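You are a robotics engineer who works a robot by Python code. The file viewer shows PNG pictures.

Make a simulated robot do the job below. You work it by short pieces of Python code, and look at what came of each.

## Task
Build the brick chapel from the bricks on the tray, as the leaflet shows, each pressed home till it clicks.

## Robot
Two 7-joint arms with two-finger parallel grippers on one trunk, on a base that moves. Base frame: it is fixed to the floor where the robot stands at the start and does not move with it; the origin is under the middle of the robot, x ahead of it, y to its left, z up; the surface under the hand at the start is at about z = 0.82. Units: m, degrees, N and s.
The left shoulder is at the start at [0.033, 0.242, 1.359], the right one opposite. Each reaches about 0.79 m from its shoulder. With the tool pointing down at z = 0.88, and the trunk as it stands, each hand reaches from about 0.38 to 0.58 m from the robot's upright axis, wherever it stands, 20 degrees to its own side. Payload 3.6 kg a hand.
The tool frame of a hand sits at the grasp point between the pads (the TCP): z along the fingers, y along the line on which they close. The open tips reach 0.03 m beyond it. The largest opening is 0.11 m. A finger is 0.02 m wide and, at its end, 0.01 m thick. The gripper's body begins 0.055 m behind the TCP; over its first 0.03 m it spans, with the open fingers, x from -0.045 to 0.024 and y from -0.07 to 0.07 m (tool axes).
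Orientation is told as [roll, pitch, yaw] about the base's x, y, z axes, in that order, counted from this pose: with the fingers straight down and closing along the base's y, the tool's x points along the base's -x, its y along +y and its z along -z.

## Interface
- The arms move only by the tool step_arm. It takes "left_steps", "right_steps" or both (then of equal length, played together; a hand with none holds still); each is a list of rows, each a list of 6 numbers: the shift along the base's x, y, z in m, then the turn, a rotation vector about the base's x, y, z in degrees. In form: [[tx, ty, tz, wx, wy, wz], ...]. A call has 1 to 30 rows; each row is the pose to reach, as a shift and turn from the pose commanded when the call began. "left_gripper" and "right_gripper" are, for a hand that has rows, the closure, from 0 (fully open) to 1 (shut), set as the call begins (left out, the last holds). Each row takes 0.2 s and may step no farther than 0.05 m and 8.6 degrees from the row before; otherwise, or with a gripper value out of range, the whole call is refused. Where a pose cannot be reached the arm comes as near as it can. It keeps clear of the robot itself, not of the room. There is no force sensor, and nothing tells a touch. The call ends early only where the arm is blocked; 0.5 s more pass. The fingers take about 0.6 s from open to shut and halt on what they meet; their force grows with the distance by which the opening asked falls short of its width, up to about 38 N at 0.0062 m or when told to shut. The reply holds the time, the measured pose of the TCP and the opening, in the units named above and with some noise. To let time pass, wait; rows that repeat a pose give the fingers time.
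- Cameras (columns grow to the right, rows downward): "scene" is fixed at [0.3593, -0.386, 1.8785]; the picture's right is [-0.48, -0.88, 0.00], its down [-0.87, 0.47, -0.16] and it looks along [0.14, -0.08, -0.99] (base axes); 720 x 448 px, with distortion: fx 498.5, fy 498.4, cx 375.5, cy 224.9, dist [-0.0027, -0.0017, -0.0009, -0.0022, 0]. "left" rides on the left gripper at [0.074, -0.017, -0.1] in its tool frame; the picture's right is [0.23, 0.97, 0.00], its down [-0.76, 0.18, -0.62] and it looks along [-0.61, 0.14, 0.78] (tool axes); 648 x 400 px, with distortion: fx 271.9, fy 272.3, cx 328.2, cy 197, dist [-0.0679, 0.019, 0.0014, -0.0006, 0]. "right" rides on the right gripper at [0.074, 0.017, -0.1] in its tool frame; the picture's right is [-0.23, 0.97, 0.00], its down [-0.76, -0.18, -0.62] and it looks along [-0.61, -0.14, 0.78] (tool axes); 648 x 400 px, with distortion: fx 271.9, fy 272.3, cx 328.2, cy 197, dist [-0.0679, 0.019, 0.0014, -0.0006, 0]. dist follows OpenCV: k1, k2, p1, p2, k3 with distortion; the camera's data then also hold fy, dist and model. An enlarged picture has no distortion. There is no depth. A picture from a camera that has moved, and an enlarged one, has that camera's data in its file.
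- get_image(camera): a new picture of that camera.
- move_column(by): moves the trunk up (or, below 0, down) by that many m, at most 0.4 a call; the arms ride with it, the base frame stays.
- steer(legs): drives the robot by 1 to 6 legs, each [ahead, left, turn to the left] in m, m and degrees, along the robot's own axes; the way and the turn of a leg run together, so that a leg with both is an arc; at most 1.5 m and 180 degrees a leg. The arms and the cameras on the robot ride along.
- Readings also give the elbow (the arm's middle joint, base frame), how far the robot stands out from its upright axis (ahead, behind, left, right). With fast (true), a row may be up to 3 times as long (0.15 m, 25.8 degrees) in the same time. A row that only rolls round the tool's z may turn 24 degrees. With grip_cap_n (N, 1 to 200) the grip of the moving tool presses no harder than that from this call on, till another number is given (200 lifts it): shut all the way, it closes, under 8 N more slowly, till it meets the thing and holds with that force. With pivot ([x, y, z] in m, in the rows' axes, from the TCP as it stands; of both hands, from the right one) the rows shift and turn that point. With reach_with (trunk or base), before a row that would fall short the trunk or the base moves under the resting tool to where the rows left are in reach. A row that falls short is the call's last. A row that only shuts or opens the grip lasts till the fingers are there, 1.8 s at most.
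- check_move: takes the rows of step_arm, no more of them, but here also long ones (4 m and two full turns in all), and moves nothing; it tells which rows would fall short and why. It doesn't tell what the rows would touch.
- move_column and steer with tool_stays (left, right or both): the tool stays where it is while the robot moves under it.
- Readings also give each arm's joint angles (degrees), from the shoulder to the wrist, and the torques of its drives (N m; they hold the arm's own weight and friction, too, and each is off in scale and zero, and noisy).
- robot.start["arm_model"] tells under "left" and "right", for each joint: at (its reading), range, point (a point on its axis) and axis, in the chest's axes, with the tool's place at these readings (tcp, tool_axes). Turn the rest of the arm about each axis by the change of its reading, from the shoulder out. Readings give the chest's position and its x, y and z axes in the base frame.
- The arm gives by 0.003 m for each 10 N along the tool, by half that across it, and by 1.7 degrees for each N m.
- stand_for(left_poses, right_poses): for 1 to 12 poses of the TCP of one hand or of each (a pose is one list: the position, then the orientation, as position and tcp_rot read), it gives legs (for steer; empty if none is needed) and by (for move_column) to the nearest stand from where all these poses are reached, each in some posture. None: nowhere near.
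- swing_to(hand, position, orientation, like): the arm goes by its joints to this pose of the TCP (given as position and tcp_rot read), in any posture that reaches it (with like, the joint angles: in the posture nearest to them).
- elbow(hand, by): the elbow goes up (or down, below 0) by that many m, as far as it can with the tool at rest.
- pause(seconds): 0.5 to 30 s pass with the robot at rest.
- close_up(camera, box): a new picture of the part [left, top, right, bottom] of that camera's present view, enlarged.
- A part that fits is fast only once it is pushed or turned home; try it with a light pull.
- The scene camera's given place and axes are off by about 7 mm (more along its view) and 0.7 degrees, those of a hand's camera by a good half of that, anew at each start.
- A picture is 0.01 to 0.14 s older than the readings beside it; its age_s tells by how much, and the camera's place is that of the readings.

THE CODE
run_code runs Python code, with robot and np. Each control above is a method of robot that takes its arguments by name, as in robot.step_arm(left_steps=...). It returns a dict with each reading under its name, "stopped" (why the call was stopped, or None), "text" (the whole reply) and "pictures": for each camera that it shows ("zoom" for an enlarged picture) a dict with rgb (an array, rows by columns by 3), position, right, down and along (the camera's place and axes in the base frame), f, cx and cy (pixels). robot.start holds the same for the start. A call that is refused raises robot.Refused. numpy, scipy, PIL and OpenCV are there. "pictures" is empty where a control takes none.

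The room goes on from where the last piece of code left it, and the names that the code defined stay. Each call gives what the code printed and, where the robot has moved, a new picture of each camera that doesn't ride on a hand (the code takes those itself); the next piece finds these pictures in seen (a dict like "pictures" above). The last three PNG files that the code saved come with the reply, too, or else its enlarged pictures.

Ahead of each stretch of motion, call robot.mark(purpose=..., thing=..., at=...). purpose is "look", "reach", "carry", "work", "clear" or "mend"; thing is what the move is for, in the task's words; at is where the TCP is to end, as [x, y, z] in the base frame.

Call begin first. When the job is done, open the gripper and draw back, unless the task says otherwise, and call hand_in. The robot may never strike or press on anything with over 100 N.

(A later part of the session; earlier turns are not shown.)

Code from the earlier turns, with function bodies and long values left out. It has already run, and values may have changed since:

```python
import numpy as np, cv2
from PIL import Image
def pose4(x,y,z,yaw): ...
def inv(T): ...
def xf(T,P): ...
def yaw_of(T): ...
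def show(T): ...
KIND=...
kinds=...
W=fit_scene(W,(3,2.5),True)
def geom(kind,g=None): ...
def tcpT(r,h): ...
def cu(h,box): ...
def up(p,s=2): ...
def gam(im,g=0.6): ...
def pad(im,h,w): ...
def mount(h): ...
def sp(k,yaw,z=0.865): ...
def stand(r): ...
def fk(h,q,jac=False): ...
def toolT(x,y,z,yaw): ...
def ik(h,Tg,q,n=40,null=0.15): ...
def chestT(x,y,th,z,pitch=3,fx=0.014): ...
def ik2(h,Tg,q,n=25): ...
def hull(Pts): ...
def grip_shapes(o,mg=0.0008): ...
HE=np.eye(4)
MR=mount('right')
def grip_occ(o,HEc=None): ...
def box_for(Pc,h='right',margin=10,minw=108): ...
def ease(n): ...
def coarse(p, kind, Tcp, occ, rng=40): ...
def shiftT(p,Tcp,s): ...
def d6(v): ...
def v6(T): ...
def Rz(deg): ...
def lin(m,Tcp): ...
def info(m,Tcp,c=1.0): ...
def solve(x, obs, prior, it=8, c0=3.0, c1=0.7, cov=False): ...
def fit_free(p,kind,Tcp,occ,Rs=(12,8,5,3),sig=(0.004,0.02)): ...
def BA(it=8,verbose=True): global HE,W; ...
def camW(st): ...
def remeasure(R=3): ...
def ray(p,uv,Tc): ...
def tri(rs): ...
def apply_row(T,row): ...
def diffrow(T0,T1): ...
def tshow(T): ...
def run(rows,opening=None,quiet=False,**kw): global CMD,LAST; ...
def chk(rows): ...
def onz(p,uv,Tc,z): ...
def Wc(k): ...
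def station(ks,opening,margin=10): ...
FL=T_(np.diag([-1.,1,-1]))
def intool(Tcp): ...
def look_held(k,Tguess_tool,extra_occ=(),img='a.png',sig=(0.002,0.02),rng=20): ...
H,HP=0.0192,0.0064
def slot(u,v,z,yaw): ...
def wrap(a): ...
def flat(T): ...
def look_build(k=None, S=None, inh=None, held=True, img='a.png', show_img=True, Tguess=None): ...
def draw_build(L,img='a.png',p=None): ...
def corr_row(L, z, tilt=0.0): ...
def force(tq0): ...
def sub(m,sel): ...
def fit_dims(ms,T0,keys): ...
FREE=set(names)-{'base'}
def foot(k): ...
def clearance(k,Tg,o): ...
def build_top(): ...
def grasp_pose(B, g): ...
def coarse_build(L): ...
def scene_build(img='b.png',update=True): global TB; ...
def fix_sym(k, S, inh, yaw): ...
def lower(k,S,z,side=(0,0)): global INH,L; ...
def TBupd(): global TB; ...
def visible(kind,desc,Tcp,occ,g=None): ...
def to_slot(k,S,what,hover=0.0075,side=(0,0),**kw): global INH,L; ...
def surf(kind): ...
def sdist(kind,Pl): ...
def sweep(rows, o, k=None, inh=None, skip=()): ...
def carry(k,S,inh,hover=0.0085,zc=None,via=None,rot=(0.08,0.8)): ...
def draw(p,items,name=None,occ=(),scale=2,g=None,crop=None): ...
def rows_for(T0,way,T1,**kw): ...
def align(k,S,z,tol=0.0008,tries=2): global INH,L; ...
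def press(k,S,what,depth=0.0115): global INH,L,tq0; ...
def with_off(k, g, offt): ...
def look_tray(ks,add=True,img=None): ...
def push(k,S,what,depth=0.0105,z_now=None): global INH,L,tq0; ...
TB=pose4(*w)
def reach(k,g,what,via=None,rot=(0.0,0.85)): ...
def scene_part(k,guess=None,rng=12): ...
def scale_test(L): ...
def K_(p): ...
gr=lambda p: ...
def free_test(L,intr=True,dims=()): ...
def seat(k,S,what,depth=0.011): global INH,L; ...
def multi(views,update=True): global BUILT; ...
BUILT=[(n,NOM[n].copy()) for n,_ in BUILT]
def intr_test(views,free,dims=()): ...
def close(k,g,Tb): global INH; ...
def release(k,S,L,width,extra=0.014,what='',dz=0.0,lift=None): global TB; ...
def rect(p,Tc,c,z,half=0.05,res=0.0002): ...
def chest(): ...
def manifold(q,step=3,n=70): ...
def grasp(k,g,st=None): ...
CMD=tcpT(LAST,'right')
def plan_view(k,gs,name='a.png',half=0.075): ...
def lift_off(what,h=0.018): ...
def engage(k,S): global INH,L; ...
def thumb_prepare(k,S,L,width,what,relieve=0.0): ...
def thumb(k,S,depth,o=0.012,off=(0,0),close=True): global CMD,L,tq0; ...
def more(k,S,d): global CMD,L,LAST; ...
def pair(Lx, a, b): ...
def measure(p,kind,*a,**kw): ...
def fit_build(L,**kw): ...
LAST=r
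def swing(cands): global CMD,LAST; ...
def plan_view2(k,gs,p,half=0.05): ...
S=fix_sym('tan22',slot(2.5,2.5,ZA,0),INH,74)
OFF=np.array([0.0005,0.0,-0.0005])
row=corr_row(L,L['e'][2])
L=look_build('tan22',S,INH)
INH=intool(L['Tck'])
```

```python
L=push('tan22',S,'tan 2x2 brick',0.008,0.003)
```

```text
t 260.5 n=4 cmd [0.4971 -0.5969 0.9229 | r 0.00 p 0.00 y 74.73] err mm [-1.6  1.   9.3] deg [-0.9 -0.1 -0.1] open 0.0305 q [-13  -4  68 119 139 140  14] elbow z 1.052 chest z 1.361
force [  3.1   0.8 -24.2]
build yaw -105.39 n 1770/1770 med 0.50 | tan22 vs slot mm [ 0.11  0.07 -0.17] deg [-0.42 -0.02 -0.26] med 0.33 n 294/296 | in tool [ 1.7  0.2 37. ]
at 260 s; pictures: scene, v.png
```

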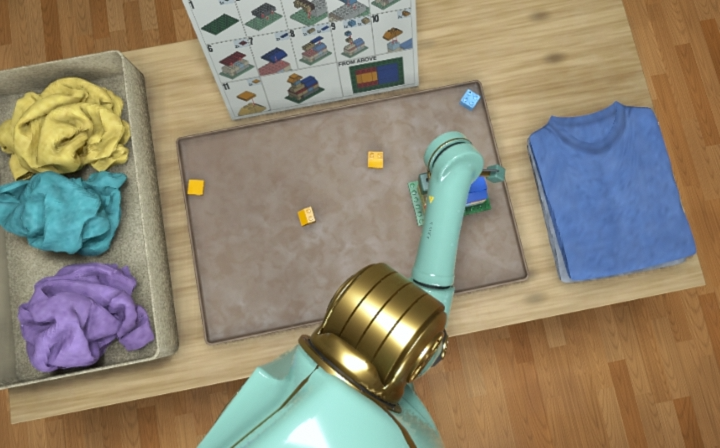

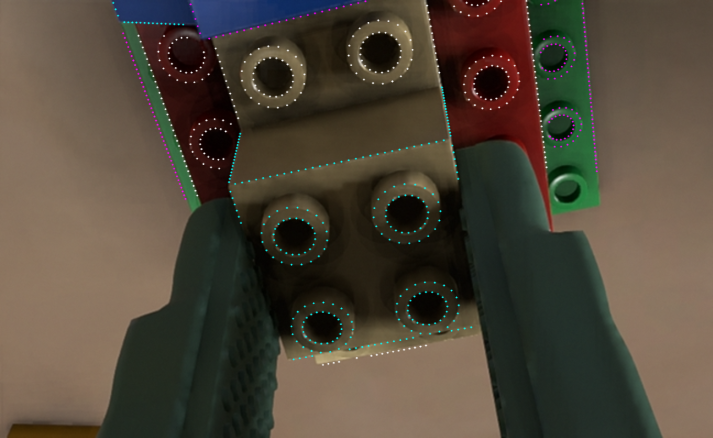

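```python
def sweep(rows,o,k=None,inh=None,skip=()):
    R_=np.vstack([np.zeros(6),rows,rows[-1:],rows[-1:]]); t=np.arange(0,len(R_)-1,0.1); Q=np.c_[[np.interp(t,np.arange(len(R_)),R_[:,i]) for i in range(6)]].T
    for i in range(1,len(Q)): Q[i]=Q[i-1]+(Q[i]-Q[i-1])*0.18
    Pt=[(x,s*y,z) for s in (-1,1) for x in (-0.01,0,0.01) for y,z in ((o/2,0.03),(o/2+0.01,0.03),(o/2,0.02),(o/2+0.018,0.012),(o/2+0.02,-0.015),(o/2+0.02,-0.035))]
    Pt+=[(x,y,-0.055) for x in (-0.045,-0.01,0.024) for y in np.linspace(-0.08,0.08,9)]+[(x,y,-0.085) for x in (0.06,0.08,0.10) for y in (-0.005,0.015,0.035)]; Pt=np.array(Pt)
    if k: Pt=np.vstack([Pt,xf(inh,surf(kinds[k]))])
    Pw=np.vstack([xf(apply_row(CMD,q),Pt)-OFF for q in Q[::2]]); best=(1,None,0)
    for n,T in [(n,TB@T) for n,T in BUILT]+[(n,pose4(*Wc(n))) for n in FREE if n!=k]:
        Pl=xf(inv(T),Pw); near=np.where((np.abs(Pl)<[0.1,0.07,0.04]).all(1))[0]
        if len(near)==0: continue
        d=sdist(kinds[n],Pl[near]); i=d.argmin()
        if d[i]<best[0]: best=(d[i],n,near[i]//len(Pt)/5)
    return round(float(best[0])*1000,1),best[1],float(best[2]),len(rows)
def seat(k,S,what,depth=0.011):
    global L,INH
    contact=0
    for i in range(5):
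        assert L['good']; e=L['e']; err=np.hypot(e[0],e[1])+abs(np.radians(e[5]))*0.010
        if contact and e[2]<0.0036 and err<0.00062: return push(k,S,what,depth)
        if not contact and err<0.0005 and e[2]<0.0066: return press(k,S,what,depth)
        if contact:
            row=corr_row(L,e[2]); row[5]*=abs(row[5])>0.4; contact+=1
            rows=[np.r_[row[:2]*0.3,0.0028,row[3:]*0.3],np.r_[row[:2]*1.1,0.0024,row[3:]],np.r_[row[:2]*1.1,0,row[3:]]]
        else:
            if err<0.0013: row=corr_row(L,0.0018); contact=1
            else: row=corr_row(L,min(0.0054,max(e[2]-0.0003,0.005)))
            if abs(row[5])<0.3: row[5]=0
            rows=[row*[0.7,0.7,0.3,0.7,0.7,0.7],row*[1,1,0.65,1,1,1],row] if np.linalg.norm(row[:3])>0.0035 else [row*[1,1,0.4,1,1,1],row]
        print('corr',(row[:3]*1000).round(2),row[3:].round(2),'contact',contact)
        run(rows,quiet=True); TBupd(); L=look_build(k,S,INH); INH=intool(L['Tck'])
    raise RuntimeError('not seated')
L2=release('tan22',S,L,0.0315,0.014,'tan 2x2 brick (step 9)',dz=-0.0002)
g=with_off('lbR',dict(ax='Q',yaw=27,tip=0.0098,o=0.042,tolz=0.0018,tolx=0.003,toly=0.003),0.004)
st=reach('lbR',g,'light blue 2x2 brick (step 9)')
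print(show(FL@intool(st['T']['lbR']))); Image.fromarray(gam(cu('right',[200,40,480,213])['rgb'],0.7)).save('a.png')
```

```text
build yaw -105.37 n 2623/2625 med 0.47 | tan22 vs slot mm [0.23 0.01 0.27] deg [-0.29  0.03 -0.2 ] med 0.28 n 368/382 | in tool [ 3.7  1.1 68.3]
clearance {'rim(outer)': 8.8, 'base': 137.8, 'osR': 190.0}
sweep [(8.4, 'lbR'), (10.0, 'lbR')]
t 265.2 n=11 cmd [0.6559 -0.7724 0.8849 | r 0.00 p 0.00 y 27.85] err mm [-0.9 -0.   0.2] deg [-0.2  0.1  0.1] open 0.0423 q [ 22  36  86  45 132 100  63] elbow z 1.137 chest z 1.360
lbR med 0.56 found 0.99 off expected mm [1.4 0.3 1.1] yaw -0.08
[-0.0048 -0.0004 -0.0605 | r -0.07 p -0.38 y 179.94]
at 265 s; pictures: scene, v.png, a.png
```

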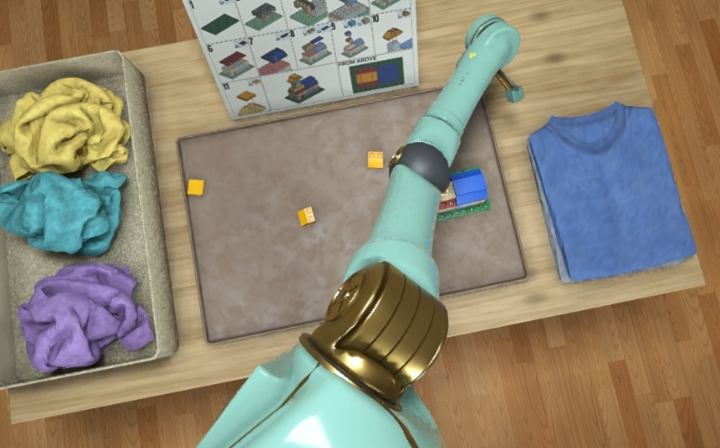

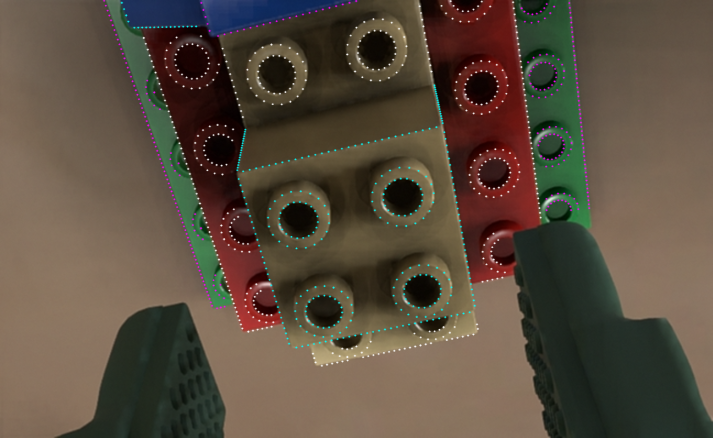

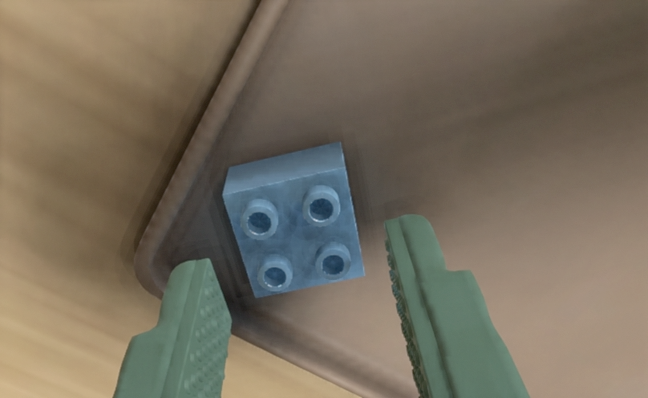

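```python
Tb=grasp('lbR',g,st); close('lbR',g,Tb)
ZB=dict(BUILT)['tan22'][2,3]+H+0.0001
S=fix_sym('lbR',slot(2.5,2.5,ZB,0),INH,74); OFF=np.array([0.0003,-0.0005,0.0])
L=to_slot('lbR',S,'light blue 2x2 brick (step 9)',hover=0.0075)
```

```text
go [ -0.5  -0.7 -20.7] [ 0.    0.   -0.06]
lbR med 0.53 found 1.00 off expected mm [ 1.4  0.4 -0.9] yaw -0.35
before closing [-0.0029 0.0003 -0.0399 | r -0.05 p -0.29 y 179.73] tips above bottom 9.9
t 267.1 n=1 cmd [0.6554 -0.7731 0.8642 | r 0.00 p 0.00 y 27.79] err mm [-0.6 -0.3  1.4] deg [0. 0. 0.] open 0.0304 q [ 22  38  88  37 133  92  66] elbow z 1.147 chest z 1.360
held lbR shift [0 1] med 0.52 found 1.00 [-0.0032 0.0001 -0.0392 | r -0.08 p -0.43 y 179.81]
tips above bottom 9.2
sweep (3.4, 'tan22', 13.8, 12)
t 270.0 n=12 cmd [0.4964 -0.5976 0.9614 | r 0.00 p 0.00 y 74.82] err mm [-0.7  0.5  0.3] deg [-0.  -0.1  0.1] open 0.0304 q [-17  -1  66 124 136 151  11] elbow z 1.059 chest z 1.359
build yaw -105.45 n 2395/2397 med 0.42 | lbR vs slot mm [ 1.08 -0.59  7.98] deg [-0.35  0.03 -0.09] med 0.39 n 340/345 | in tool [ 3.4  0.2 39.2]
at 270 s; pictures: scene, v.png
```

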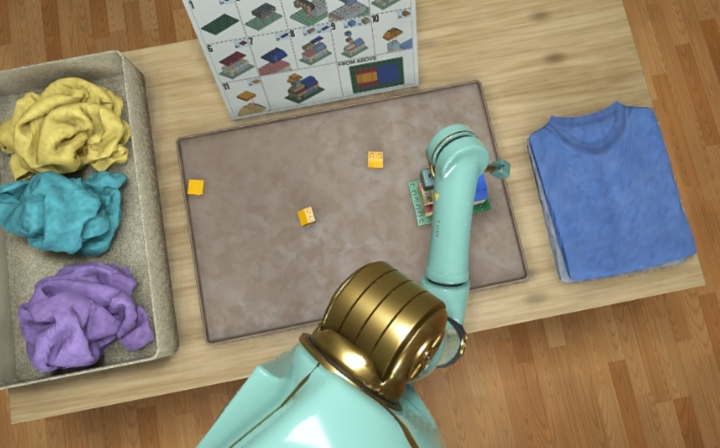

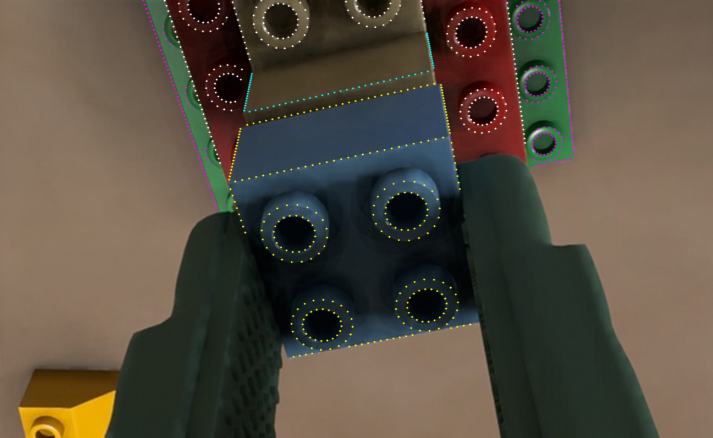

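```python
import inspect
L=seat('lbR',S,'light blue 2x2 brick',0.009)
print(L.keys() if isinstance(L,dict) else type(L))
```

```text
corr [ 0.76  0.7  -5.84] [0. 0. 0.] contact 1
build yaw -105.32 n 2282/2284 med 0.45 | lbR vs slot mm [0.64 0.91 3.45] deg [-0.3   0.03 -0.17] med 0.40 n 343/345 | in tool [ 3.3  0.1 39.3]
corr [-0.81  0.68  0.  ] [0. 0. 0.] contact 2
build yaw -105.52 n 2300/2301 med 0.44 | lbR vs slot mm [-0.    0.09  2.65] deg [-0.35 -0.01 -0.05] med 0.38 n 342/345 | in tool [ 3.4  0.2 39.1]
t 272.7 n=4 cmd [0.4963 -0.5961 0.9443 | r 0.00 p 0.00 y 74.82] err mm [ 0.1 -0.3  9. ] deg [-0.4 -0.4 -0. ] open 0.0304 q [-14  -2  67 122 136 147  11] elbow z 1.054 chest z 1.360
force [ -0.    0.5 -20.3]
build yaw -105.47 n 2286/2287 med 0.43 | lbR vs slot mm [-0.09  0.06 -0.63] deg [-0.3  -0.03 -0.05] med 0.38 n 297/300 | in tool [ 3.4  0.2 39.1]
dict_keys(['full', 'Tc', 'pics', 'pk', 'k', 'S', 'gocc', 'Tcb', 'Tck', 'cmd', 'held', 'built', 'obs', 'C', 'good', 'rel', 'e', 'neutral'])
at 273 s; pictures: scene, v.png
```

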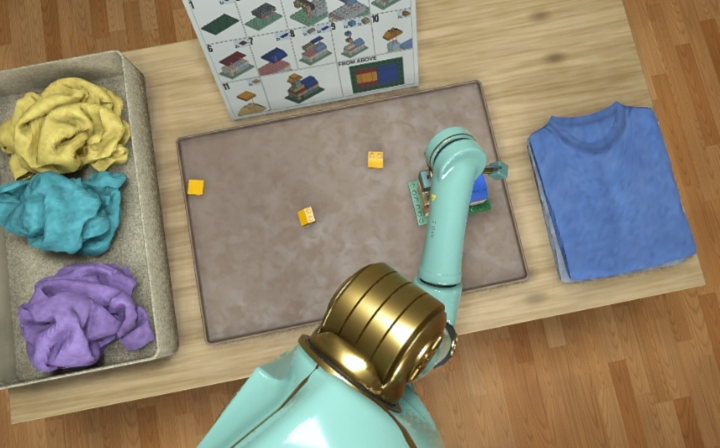

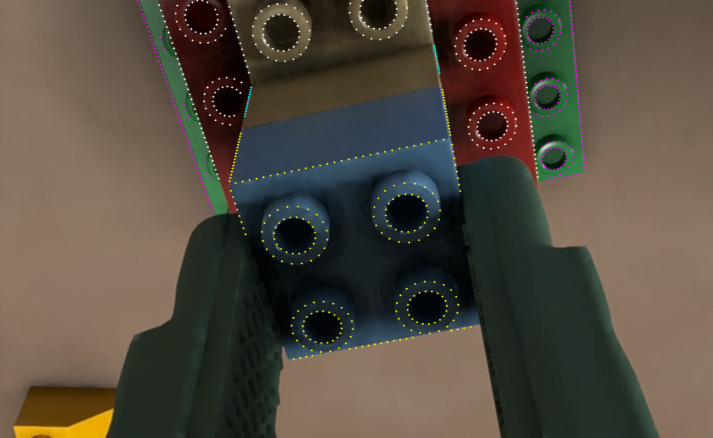

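```python
L2=release('lbR',S,L,0.0315,0.014,'light blue 2x2 brick')
print(BUILT[-1])
```

```text
build yaw -105.52 n 2793/2795 med 0.40 | lbR vs slot mm [-0.03  0.09 -0.69] deg [-0.26  0.   -0.13] med 0.28 n 368/375 | in tool [ 1.6  0.1 68. ]
('lbR', array([[ 1.    ,  0.    ,  0.    , -0.032 ],
       [ 0.    ,  1.    ,  0.    ,  0.    ],
       [ 0.    ,  0.    ,  1.    ,  0.0901],
       [ 0.    ,  0.    ,  0.    ,  1.    ]]))
at 275 s; pictures: scene, v.png
```

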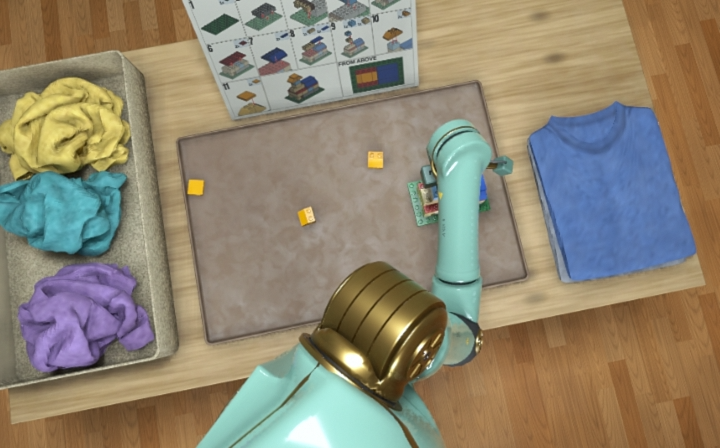

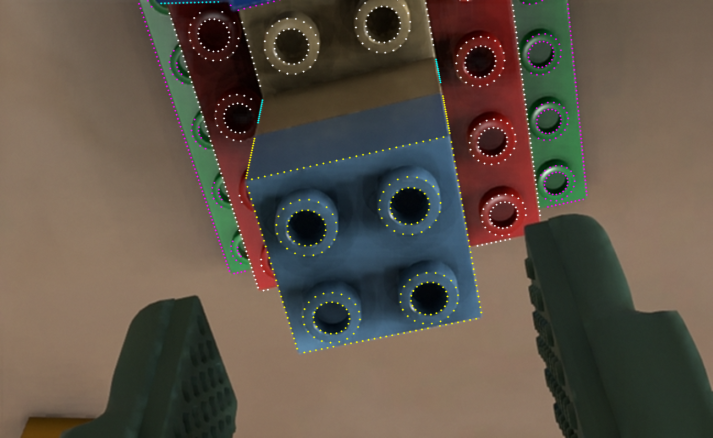

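```python
z1=robot.close_up(camera='scene',box=[290,15,420,100])['pictures']['zoom']['rgb']
z2=robot.close_up(camera='scene',box=[215,55,345,125])['pictures']['zoom']['rgb']
Image.fromarray(z1).resize((z1.shape[1]*3//2,z1.shape[0]*3//2),Image.LANCZOS).save('a.png')
Image.fromarray(z2).resize((z2.shape[1]*3//2,z2.shape[0]*3//2),Image.LANCZOS).save('b.png')
for b_ in BUILT: print(b_[0], np.round(b_[1][:3,3],4), round(yaw_of(b_[1]),1))
print(FREE)
print(KIND['s22'] if 's22' in KIND else KIND.keys())
```

```text
base [0. 0. 0.] 0.0
grayN [0.     0.016  0.0067] 0.0
grayF [ 0.     -0.016   0.0067] 180.0
grayL [0.048  0.     0.0067] -90.0
brown [-0.04    0.      0.0067] -90.0
arch [-0.056   0.      0.0067] -90.0
lbM [0.016  0.016  0.0258] 0.0
lbL [ 0.016  -0.016   0.0258] -90.0
tanB [-0.016   0.      0.0258] -90.0
tanA [-0.048   0.      0.0258] -90.0
tanD [0.048  0.     0.0258] 90.0
redA [-0.032  0.     0.045] -90.0
redB [0.032  0.     0.0453] -90.0
slL [0.032  0.016  0.0518] 180.0
slR [ 0.032  -0.016   0.0518] 0.0
tanC [-0.032   0.      0.0516] 0.0
btile [0.032  0.     0.0711] 0.0
tan22 [-0.032   0.      0.0708] 0.0
lbR [-0.032   0.      0.0901] 0.0
{'otile', 'osL', 'osR'}
(2, 2, 'H', 1, 1)
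at 275 s; pictures: a.png, b.png
```

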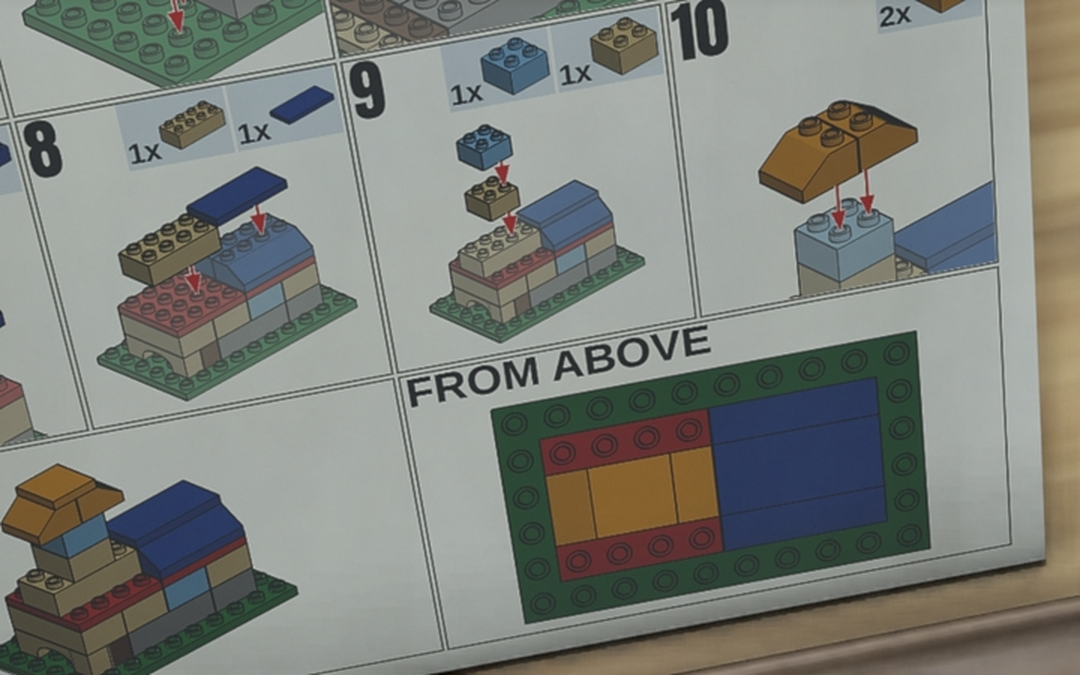

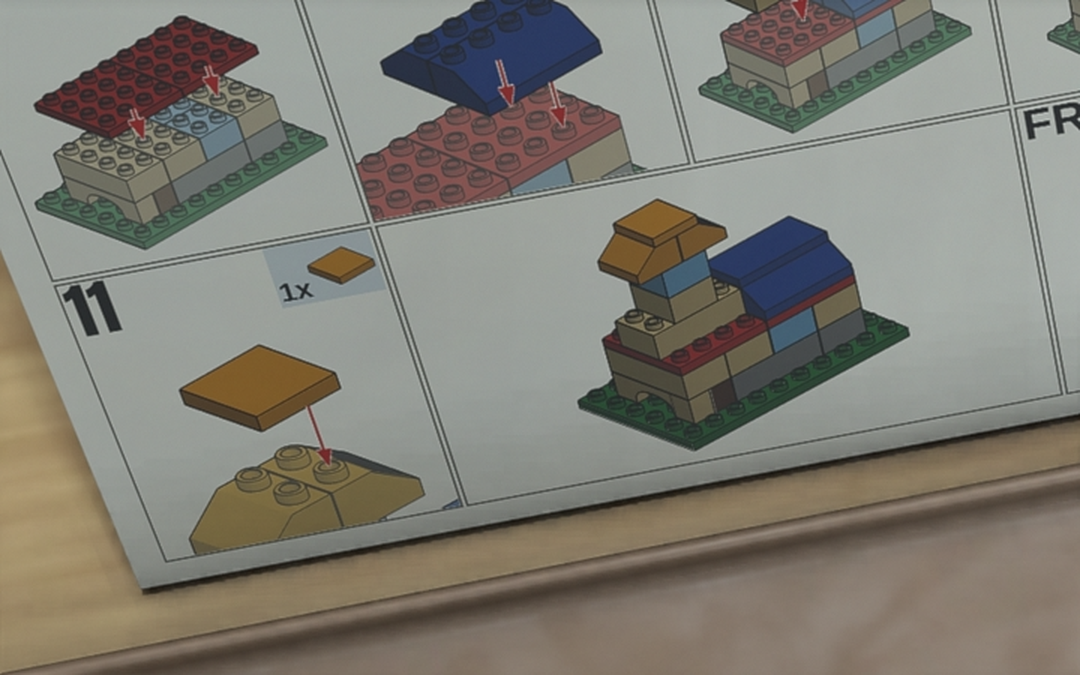

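```python
for k_ in ['osL','osR','otile']:
    T_k=Wc(k_); print(k_, np.round(T_k[:3,3],4), round(yaw_of(T_k),1))
gL=dict(ax='L',yaw=79,tip=0.0075,o=0.048,off=(0,0.006))
gR=dict(ax='L',yaw=-30,tip=0.0075,o=0.048,off=(0,0.004))
zS=0.0901+H
for k_,g_,S_ in [('osL',gL,slot(1.5,2.5,zS,-90)),('osR',gR,slot(3.5,2.5,zS,90))]:
    Tg_=grasp_pose(Wc(k_),g_)
    inh_=inv(Tg_)@Wc(k_)
    Tp_=TB@S_@inv(inh_)
    print(k_,'pick',np.round(Tg_[:3,3],4),round(yaw_of(Tg_@FL),1),'place',np.round(Tp_[:3,3],4),round(yaw_of(Tp_@FL),1), 'tcp in plate',np.round((inv(TB)@Tp_)[:3,3],4))
    print(np.round(inh_,4))
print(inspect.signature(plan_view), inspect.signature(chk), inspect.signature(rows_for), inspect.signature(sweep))
print(build_top())
```

```text
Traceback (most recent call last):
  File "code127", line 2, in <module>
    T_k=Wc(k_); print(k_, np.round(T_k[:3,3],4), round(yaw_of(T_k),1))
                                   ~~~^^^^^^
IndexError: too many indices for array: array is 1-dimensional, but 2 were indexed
at 275 s; pictures: none, as the robot has not moved
```

```python
print(Wc('osL'), W['osL'])
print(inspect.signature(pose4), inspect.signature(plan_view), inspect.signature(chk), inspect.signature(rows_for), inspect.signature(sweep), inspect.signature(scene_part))
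import dis
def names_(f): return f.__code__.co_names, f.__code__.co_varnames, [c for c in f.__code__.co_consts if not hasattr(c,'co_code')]
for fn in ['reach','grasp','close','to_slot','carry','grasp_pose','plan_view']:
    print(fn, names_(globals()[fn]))
```

```text
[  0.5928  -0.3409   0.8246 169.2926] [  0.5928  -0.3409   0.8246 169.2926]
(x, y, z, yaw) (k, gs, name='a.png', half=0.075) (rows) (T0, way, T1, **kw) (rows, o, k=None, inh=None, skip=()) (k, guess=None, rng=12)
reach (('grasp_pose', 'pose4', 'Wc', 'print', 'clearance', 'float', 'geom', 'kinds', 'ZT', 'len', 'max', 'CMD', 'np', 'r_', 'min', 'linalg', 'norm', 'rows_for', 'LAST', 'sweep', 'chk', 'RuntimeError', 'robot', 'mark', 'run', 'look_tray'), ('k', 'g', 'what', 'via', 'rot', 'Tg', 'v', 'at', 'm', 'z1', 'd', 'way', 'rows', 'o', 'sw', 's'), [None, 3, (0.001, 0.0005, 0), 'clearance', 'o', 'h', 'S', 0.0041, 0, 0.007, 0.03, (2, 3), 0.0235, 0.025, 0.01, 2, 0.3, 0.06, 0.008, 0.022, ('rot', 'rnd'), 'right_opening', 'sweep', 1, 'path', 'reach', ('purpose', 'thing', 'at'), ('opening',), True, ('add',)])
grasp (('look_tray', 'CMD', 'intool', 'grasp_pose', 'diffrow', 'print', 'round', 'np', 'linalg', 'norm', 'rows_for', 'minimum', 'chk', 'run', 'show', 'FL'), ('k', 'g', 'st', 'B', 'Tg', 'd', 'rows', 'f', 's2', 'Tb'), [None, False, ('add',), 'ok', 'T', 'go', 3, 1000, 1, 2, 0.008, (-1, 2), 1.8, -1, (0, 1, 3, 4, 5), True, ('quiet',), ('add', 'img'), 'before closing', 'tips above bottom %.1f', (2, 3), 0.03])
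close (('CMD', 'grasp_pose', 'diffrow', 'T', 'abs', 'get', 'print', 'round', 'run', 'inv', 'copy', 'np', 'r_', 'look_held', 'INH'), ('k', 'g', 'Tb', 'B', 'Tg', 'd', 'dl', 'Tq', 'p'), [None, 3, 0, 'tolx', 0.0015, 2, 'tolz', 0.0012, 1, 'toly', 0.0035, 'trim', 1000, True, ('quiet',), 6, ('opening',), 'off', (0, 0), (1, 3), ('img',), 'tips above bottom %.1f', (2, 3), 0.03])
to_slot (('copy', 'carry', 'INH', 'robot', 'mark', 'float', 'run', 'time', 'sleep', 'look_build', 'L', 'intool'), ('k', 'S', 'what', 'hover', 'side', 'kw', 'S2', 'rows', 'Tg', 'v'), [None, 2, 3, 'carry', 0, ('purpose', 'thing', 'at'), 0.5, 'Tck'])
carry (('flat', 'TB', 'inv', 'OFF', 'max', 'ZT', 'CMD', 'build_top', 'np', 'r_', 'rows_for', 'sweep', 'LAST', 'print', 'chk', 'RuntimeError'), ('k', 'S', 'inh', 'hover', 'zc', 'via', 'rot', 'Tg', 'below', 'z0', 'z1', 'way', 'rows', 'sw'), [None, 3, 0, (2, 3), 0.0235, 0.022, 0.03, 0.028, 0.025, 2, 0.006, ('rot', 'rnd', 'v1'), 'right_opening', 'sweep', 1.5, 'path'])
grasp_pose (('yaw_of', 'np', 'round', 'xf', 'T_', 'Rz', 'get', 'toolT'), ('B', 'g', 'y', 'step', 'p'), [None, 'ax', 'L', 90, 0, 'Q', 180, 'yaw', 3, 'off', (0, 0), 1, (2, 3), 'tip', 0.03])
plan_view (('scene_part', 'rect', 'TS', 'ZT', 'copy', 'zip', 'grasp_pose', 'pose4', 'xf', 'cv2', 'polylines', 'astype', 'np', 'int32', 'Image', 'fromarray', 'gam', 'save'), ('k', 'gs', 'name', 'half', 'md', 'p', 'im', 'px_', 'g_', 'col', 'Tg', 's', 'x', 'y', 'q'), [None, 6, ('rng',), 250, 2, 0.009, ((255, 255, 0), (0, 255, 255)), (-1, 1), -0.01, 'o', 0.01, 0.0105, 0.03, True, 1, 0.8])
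at 275 s; pictures: none, as the robot has not moved
```

```python
gL=dict(ax='L',yaw=79,tip=0.0075,o=0.048,off=(0,0.006))
gR=dict(ax='L',yaw=-30,tip=0.0075,o=0.048,off=(0,0.004))
zS=0.0901+H
for k_,g_,S_ in [('osL',gL,slot(1.5,2.5,zS,-90)),('osR',gR,slot(3.5,2.5,zS,90))]:
    B_=pose4(*Wc(k_))
    Tg_=grasp_pose(B_,g_)
    inh_=inv(Tg_)@B_
    Tp_=TB@S_@inv(inh_)
    print(k_,'pick',np.round(Tg_[:3,3],4),round(yaw_of(Tg_@FL),1),'place',np.round(Tp_[:3,3],4),round(yaw_of(Tp_@FL),1), 'tcp in plate',np.round((inv(TB)@Tp_)[:3,3],4))
    print(np.round(inh_,4))
    Tp2=Tp_.copy(); Tp2[2,3]+=0.03
    print(robot.check_move(right_steps=[list(diffrow(CMD,Tp2))])['text'][:400])
plan_view('osL',[gL],'a.png'); plan_view('osR',[gR],'b.png')
print(build_top())
```

```text
osL pick [ 0.5917 -0.3468  0.8621] 79.3 place [ 0.4982 -0.5868  0.9714] 74.5 tcp in plate [-0.042   0.      0.1468]
[[ 0.      1.      0.     -0.006 ]
 [ 1.     -0.      0.      0.    ]
 [ 0.      0.     -1.      0.0375]
 [ 0.      0.      0.      1.    ]]
every row is in reach
osR pick [ 0.635  -0.5304  0.8621] -30.0 place [ 0.4923 -0.608   0.9714] 74.5 tcp in plate [-0.02    0.      0.1468]
[[-0.     -1.      0.      0.004 ]
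 [-1.      0.      0.      0.    ]
 [ 0.      0.     -1.      0.0375]
 [ 0.      0.      0.      1.    ]]
every row is in reach
osL [  0.5928  -0.3411   0.8246 169.556 ] moved mm [ 0.  -0.2] deg 0.3 med 0.19 found 1.00
osR [   0.6315   -0.5284    0.8246 -119.9175] moved mm [-0.1  0. ] deg 0.0 med 0.24 found 1.00
0.9384436837083502
at 275 s; pictures: scene, a.png, b.png
```

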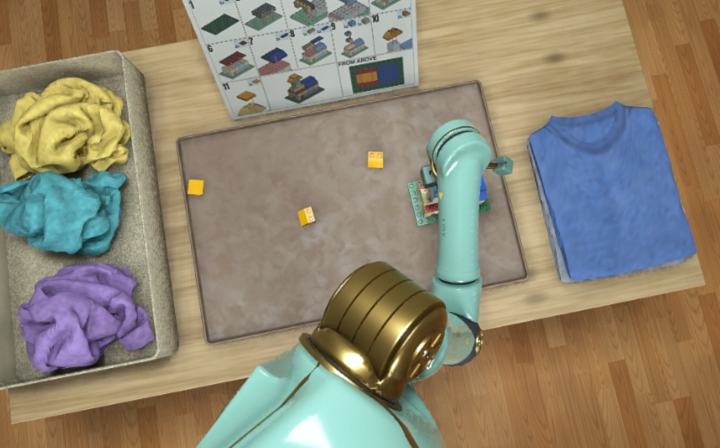

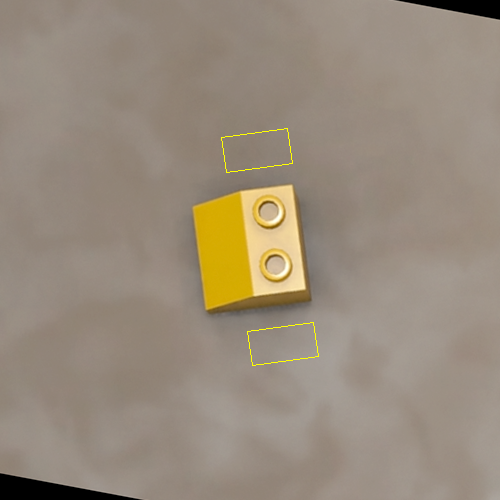

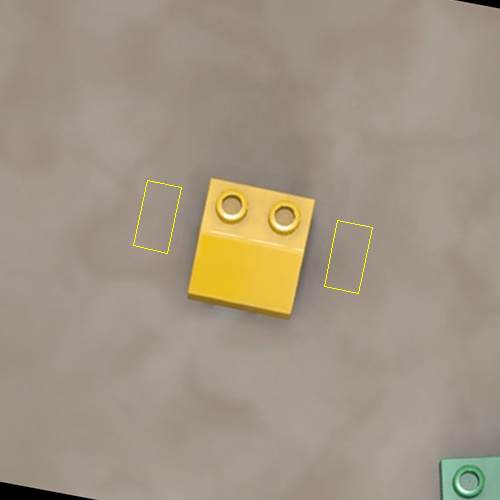

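```python
k='osL'; g=dict(ax='L',yaw=79,tip=0.006,o=0.048,off=(0,0.006))
st=reach(k,g,'orange 2x2 slope')
_=scene_build(None)
```

```text
clearance {'osR': 144.3, 'rim(outer)': 182.6, 'otile': 209.2}
sweep [(11.1, 'osL'), (9.8, 'osL')]
t 277.8 n=12 cmd [0.5927 -0.3463 0.8849 | r 0.00 p 0.00 y 79.29] err mm [-1.4  1.1  1.4] deg [ 0.1 -0.1 -0.1] open 0.0484 q [ -9  -4  17 113 135 127  64] elbow z 1.045 chest z 1.359
osL med 0.20 found 1.00 off expected mm [ 0.3 -0.3  2.2] yaw -0.07
scene: plate [0.4874 -0.6278 0.8246 | r 0.00 p 0.00 y -105.54] med [np.float64(0.57), np.float64(0.27), np.float64(0.35), np.float64(0.07), np.float64(0.42), np.float64(0.33), np.float64(0.65), np.float64(0.62), np.float64(0.42), np.float64(0.13), np.float64(0.24), np.float64(0.35)]
at 278 s; pictures: scene, 1187_zoom.png, 1188_zoom.png
```

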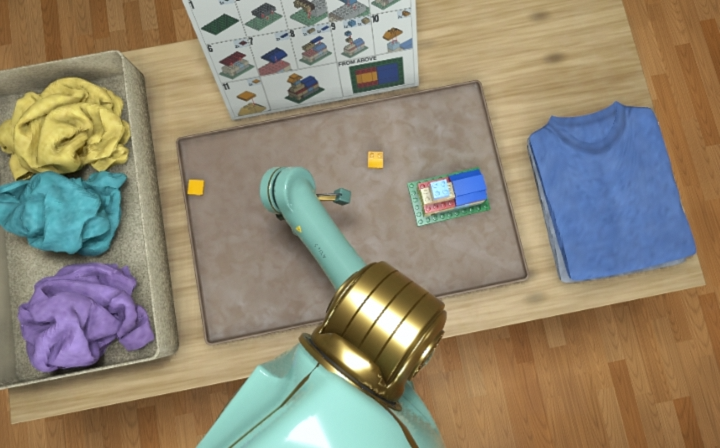

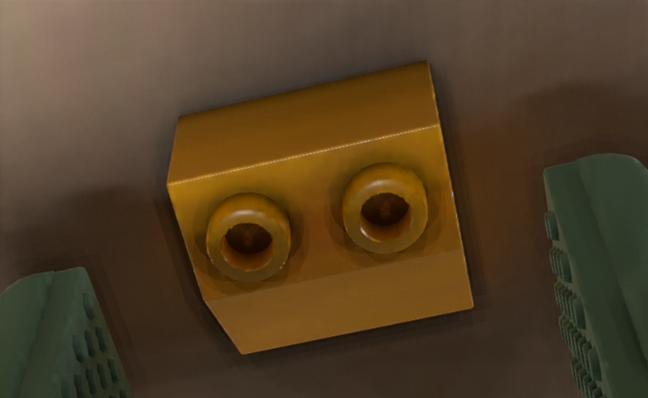

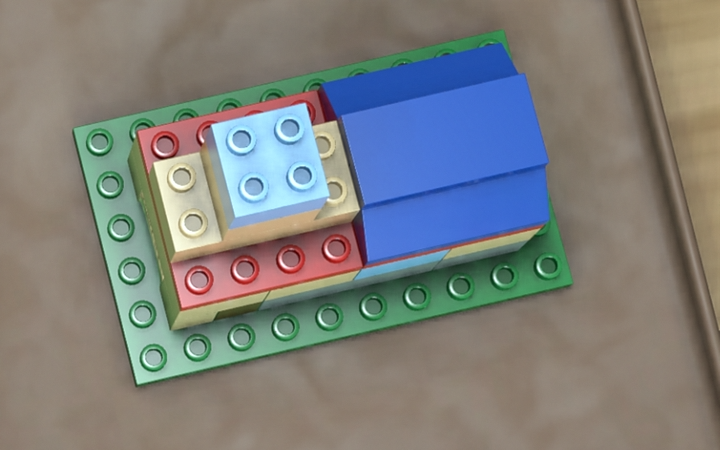

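```python
Tb=grasp(k,g,st); close(k,g,Tb)
print(np.round(INH,4))
```

```text
go [ -0.1  -2.  -25.1] [0.   0.   0.02]
osL med 0.38 found 1.00 off expected mm [-0.4 -0.2  0. ] yaw 0.01
before closing [0.0065 0.0016 -0.0358 | r 0.10 p -0.00 y 90.00] tips above bottom 5.8
t 279.9 n=1 cmd [0.5926 -0.3483 0.8598 | r 0.00 p 0.00 y 79.31] err mm [-1.   1.2  1.7] deg [ 0.1 -0.  -0.1] open 0.0307 q [ -8  -5  18 108 139 119  67] elbow z 1.048 chest z 1.359
held osL shift [1 5] med 0.36 found 0.87 [0.0091 -0.0007 -0.0380 | r -1.04 p 0.79 y 89.34]
tips above bottom 8.0
[[-0.0115  0.9998  0.018  -0.0091]
 [ 0.9998  0.0113  0.0139 -0.0007]
 [ 0.0137  0.0181 -0.9997  0.038 ]
 [ 0.      0.      0.      1.    ]]
at 280 s; pictures: scene, 1193_zoom.png, 1196_zoom.png
```

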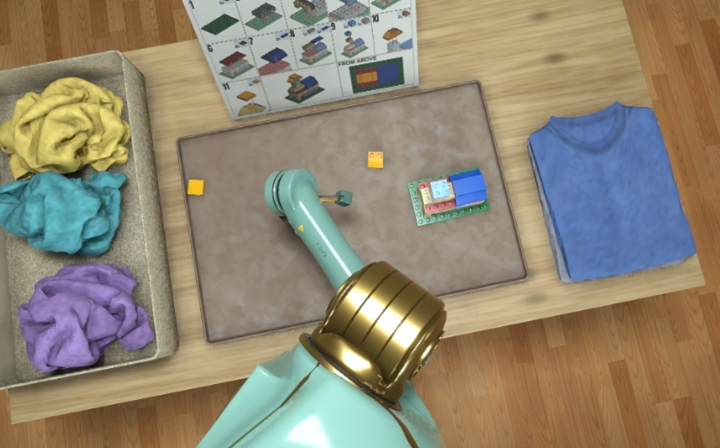

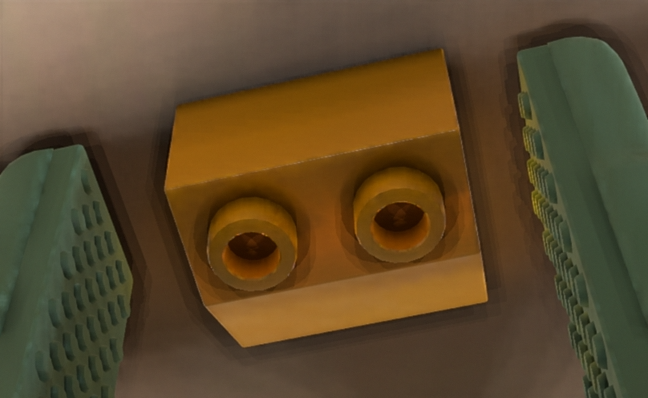

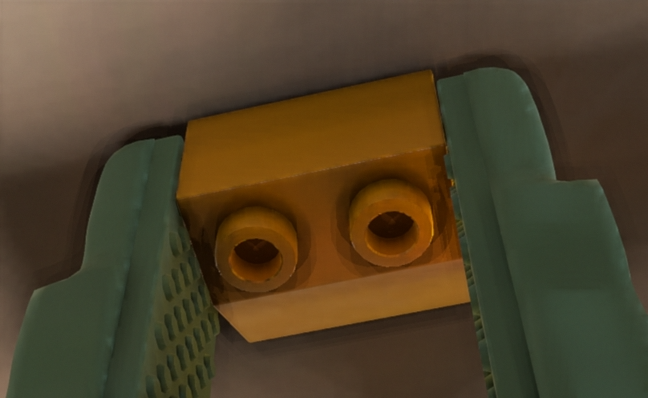

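```python
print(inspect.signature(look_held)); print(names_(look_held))
print(np.round(inv(Tb),4) if Tb.shape==(4,4) else Tb)
```

```text
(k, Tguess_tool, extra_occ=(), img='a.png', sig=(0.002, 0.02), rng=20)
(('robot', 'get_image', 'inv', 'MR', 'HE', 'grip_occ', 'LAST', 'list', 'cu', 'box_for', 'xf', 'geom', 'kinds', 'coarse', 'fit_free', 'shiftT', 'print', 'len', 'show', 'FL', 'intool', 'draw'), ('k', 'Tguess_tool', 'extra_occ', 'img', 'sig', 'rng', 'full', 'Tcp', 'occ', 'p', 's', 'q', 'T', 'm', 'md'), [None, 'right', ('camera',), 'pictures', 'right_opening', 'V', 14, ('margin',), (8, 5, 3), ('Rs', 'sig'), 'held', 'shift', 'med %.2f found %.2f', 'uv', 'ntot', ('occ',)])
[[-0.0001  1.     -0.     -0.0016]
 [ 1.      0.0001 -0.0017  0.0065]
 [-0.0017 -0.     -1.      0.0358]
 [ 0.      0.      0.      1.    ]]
at 280 s; pictures: none, as the robot has not moved
```

```python
guess=Tb.copy(); guess[1,3]=0.0
print(np.round(Tb,4))
out=look_held(k,guess,img='a.png',sig=(0.001,0.005),rng=12)
print(type(out))
```

```text
[[-0.0001  1.     -0.0017 -0.0065]
 [ 1.      0.0001 -0.      0.0016]
 [-0.     -0.0017 -1.      0.0358]
 [ 0.      0.      0.      1.    ]]
held osL shift [1 5] med 0.82 found 0.99 [0.0079 -0.0003 -0.0363 | r -0.51 p 0.25 y 89.70]
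<class 'tuple'>
at 280 s; pictures: v.png
```

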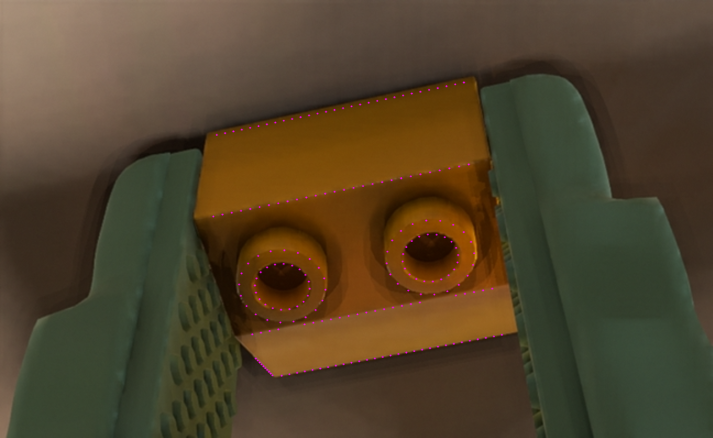

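```python
print([ (type(o_), getattr(o_,'shape',None)) for o_ in out])
INH=out[0] if getattr(out[0],'shape',None)==(4,4) else INH
print(np.round(INH,4))
S=slot(1.5,2.5,zS,-90)
print(yaw_of(TB@S@inv(INH)@FL), OFF)
```

```text
[(<class 'numpy.ndarray'>, (4, 4)), (<class 'dict'>, None)]
[[-0.0052  0.9999  0.0089 -0.0079]
 [ 1.      0.0052  0.0045 -0.0003]
 [ 0.0044  0.009  -1.      0.0363]
 [ 0.      0.      0.      1.    ]]
74.75935913625061 [ 0.0003 -0.0005  0.    ]
at 280 s; pictures: none, as the robot has not moved
```

```python
L=to_slot(k,S,'orange 2x2 slope',hover=0.008)
```

```text
sweep (3.8, 'lbR', 14.8, 13)
t 283.0 n=13 cmd [0.4985 -0.5893 0.9783 | r 0.00 p 0.00 y 74.76] err mm [-0.1 -0.8  0.2] deg [ 0.2 -0.1 -0.1] open 0.0307 q [-28   7  59 126 154 145  32] elbow z 1.088 chest z 1.359
build yaw -105.58 n 2661/2675 med 0.41 | osL vs slot mm [ 2.49  0.75 10.15] deg [-0.27  0.24  0.16] med 0.49 n 252/255 | in tool [-6.4  0.2 34.6]
at 283 s; pictures: scene, v.png
```

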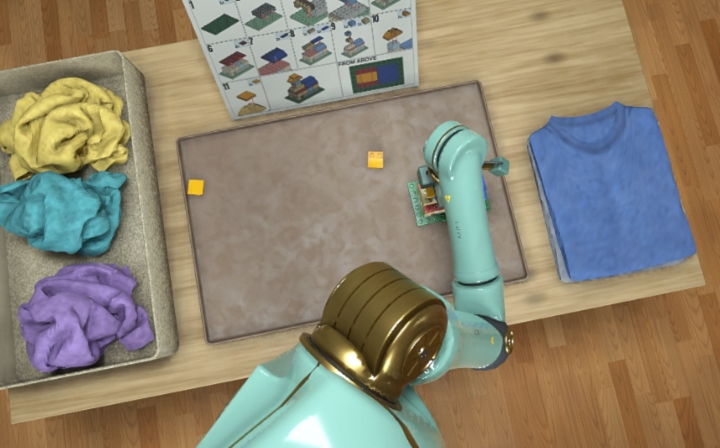

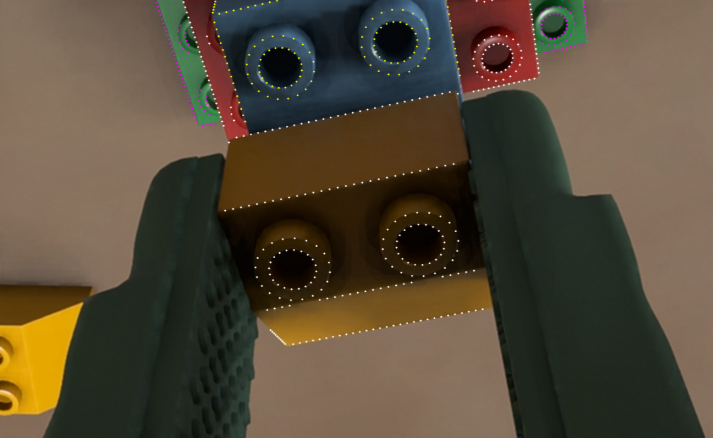

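```python
def slide(L,ztool):
    # slide the fitted held part along the camera ray until its base lies ztool ahead of the TCP
    k_=L['k']; Tck=L['Tck'].copy(); c_=xf(Tck,[0,0.008 if kinds[k_]=='s22' else 0,geom(kinds[k_])['h']*0.8]); d_=c_/np.linalg.norm(c_)
    dt=(MR@HE)[:3,:3]@d_; s_=(ztool-intool(Tck)[2,3])/dt[2]; Tck[:3,3]+=s_*d_
    rel=inv(L['Tcb'])@Tck; e=L['e'].copy(); e[:3]=rel[:3,3]-L['S'][:3,3]
    L=dict(L); L.update(Tck=Tck,rel=rel,e=e); print('slid: e mm',(e[:3]*1000).round(2),'in tool',(intool(Tck)[:3,3]*1000).round(1)); return L
print((L['e'][:3]*1000).round(2), ((inv(L['Tcb'])@L['Tck'])[:3,3]-S[:3,3]).round(5))
ZTOOL=0.0358
Ls=slide(L,ZTOOL)
row=corr_row(Ls,0.0024); row[5]=0; print(row)
```

```text
[2.26 0.79 9.83] [0.0025 0.0008 0.0101]
slid: e mm [1.75 0.9  8.93] in tool [-7.1  0.  35.8]
[-0.0004  0.0019 -0.0065  0.      0.      0.    ]
at 283 s; pictures: none, as the robot has not moved
```

```python
def slide(L,ztool):
    k_=L['k']; Tck=L['Tck'].copy(); c_=xf(Tck,[0,0.008 if kinds[k_]=='s22' else 0,geom(kinds[k_])['h']*0.8]); d_=c_/np.linalg.norm(c_)
    dt=(MR@HE)[:3,:3]@d_; s_=(ztool-intool(Tck)[2,3])/dt[2]; Tck[:3,3]+=s_*d_
    dd=L['Tcb'][:3,:3].T@(s_*d_); e=L['e'].copy(); e[:3]+=dd; rel=L['rel'].copy(); rel[:3,3]+=dd
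    L=dict(L); L.update(Tck=Tck,rel=rel,e=e); print('slid: e mm',(e[:3]*1000).round(2),'in tool',(intool(Tck)[:3,3]*1000).round(1)); return L
L=slide(L,ZTOOL); INH=intool(L['Tck'])
row=corr_row(L,0.0022); row[5]=0; print(row)
robot.mark(purpose='carry',thing='orange 2x2 slope',at=[float(x) for x in CMD[:3,3]+row[:3]])
run([row*[0.7,0.7,0.3,0,0,0],row*[1,1,0.6,1,1,1],row]); TBupd(); L=look_build(k,S,INH); L=slide(L,ZTOOL); INH=intool(L['Tck'])
```

```text
slid: e mm [1.52 0.94 8.6 ] in tool [-7.1  0.  35.8]
[-0.0005  0.0017 -0.0064  0.      0.      0.    ]
t 283.9 n=3 cmd [0.4979 -0.5876 0.9719 | r 0.00 p 0.00 y 74.76] err mm [-1.7  1.5  0.2] deg [ 0.2 -0.1  0. ] open 0.0307 q [-28   5  59 126 154 144  32] elbow z 1.082 chest z 1.359
build yaw -105.65 n 2529/2543 med 0.46 | osL vs slot mm [-0.31 -1.17  3.98] deg [-0.33  0.04  0.  ] med 0.60 n 253/255 | in tool [-6.4  0.2 34.5]
slid: e mm [-1.34 -0.97  2.33] in tool [-7.2  0.  35.8]
at 284 s; pictures: scene, v.png
```

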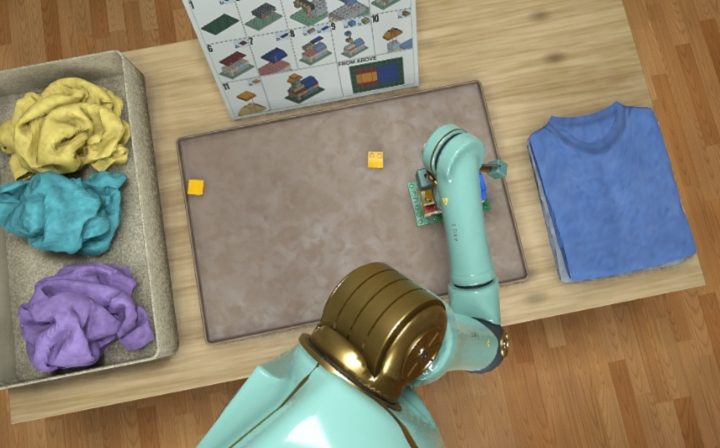

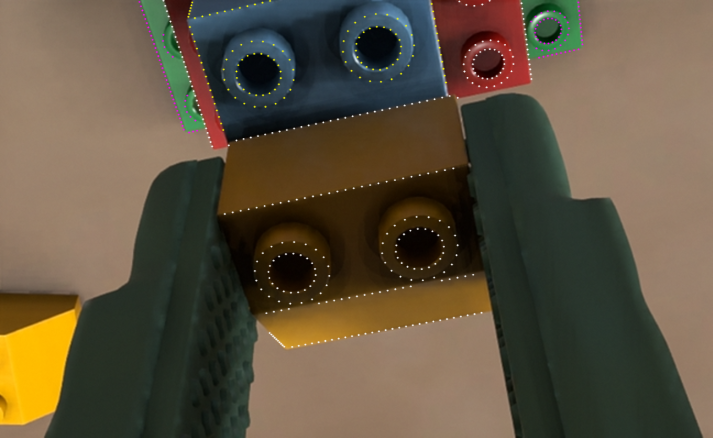

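```python
L=look_build(k,S,INH); INH=intool(L['Tck'])
row=corr_row(L,0.0022); row[5]=0; print(row)
run([row*[1,1,0.15,0,0,0],row*[1,1,0.5,1,1,1],row]); TBupd(); L=look_build(k,S,INH); INH=intool(L['Tck'])
```

```text
build yaw -105.65 n 2526/2539 med 0.45 | osL vs slot mm [-0.24 -1.17  4.05] deg [-0.34  0.11  0.18] med 0.52 n 254/255 | in tool [-6.3  0.2 34.4]
[ 0.0009 -0.0007 -0.0015  0.      0.      0.    ]
t 284.6 n=3 cmd [0.4989 -0.5883 0.9704 | r 0.00 p 0.00 y 74.76] err mm [-2.7  2.1  1.7] deg [ 0.1 -0.1  0. ] open 0.0307 q [-28   5  59 126 154 144  32] elbow z 1.082 chest z 1.359
build yaw -105.66 n 2543/2552 med 0.44 | osL vs slot mm [-0.18 -1.09  3.95] deg [-0.34  0.08  0.19] med 0.46 n 254/255 | in tool [-6.4  0.2 34.5]
at 285 s; pictures: scene, v.png
```

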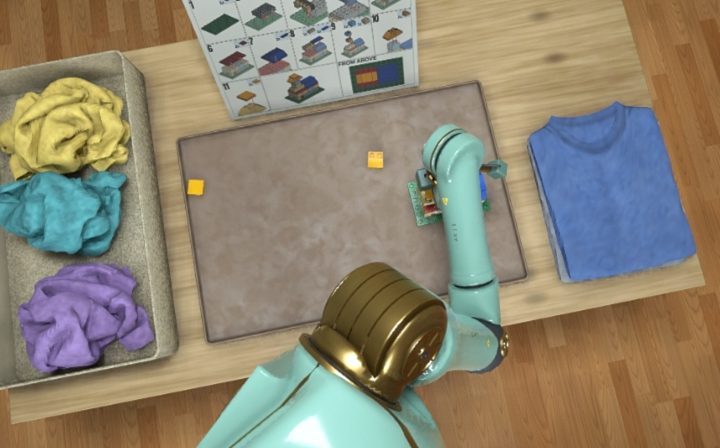

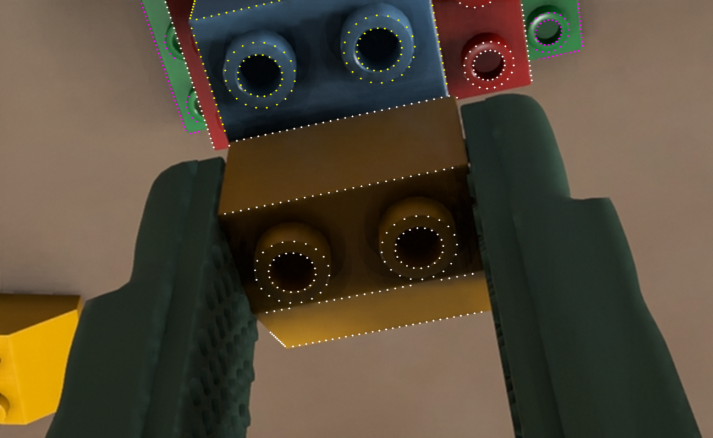

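```python
run([[0.0001,0,0.0036,0,0,0],[0.0002,0,0.0018,0,0,0],[0.0002,0,-0.0004,0,0,0]]); TBupd(); L=look_build(k,S,INH); INH=intool(L['Tck'])
```

```text
t 285.6 n=3 cmd [0.4991 -0.5883 0.9700 | r 0.00 p 0.00 y 74.76] err mm [-1.2  0.9  1.3] deg [ 0.1 -0.  -0.1] open 0.0307 q [-28   6  58 126 153 144  32] elbow z 1.080 chest z 1.359
build yaw -105.55 n 2547/2558 med 0.41 | osL vs slot mm [-0.15 -0.02  2.8 ] deg [-0.21  0.06 -0.06] med 0.50 n 254/255 | in tool [-6.5  0.2 34.6]
at 286 s; pictures: scene, v.png
```

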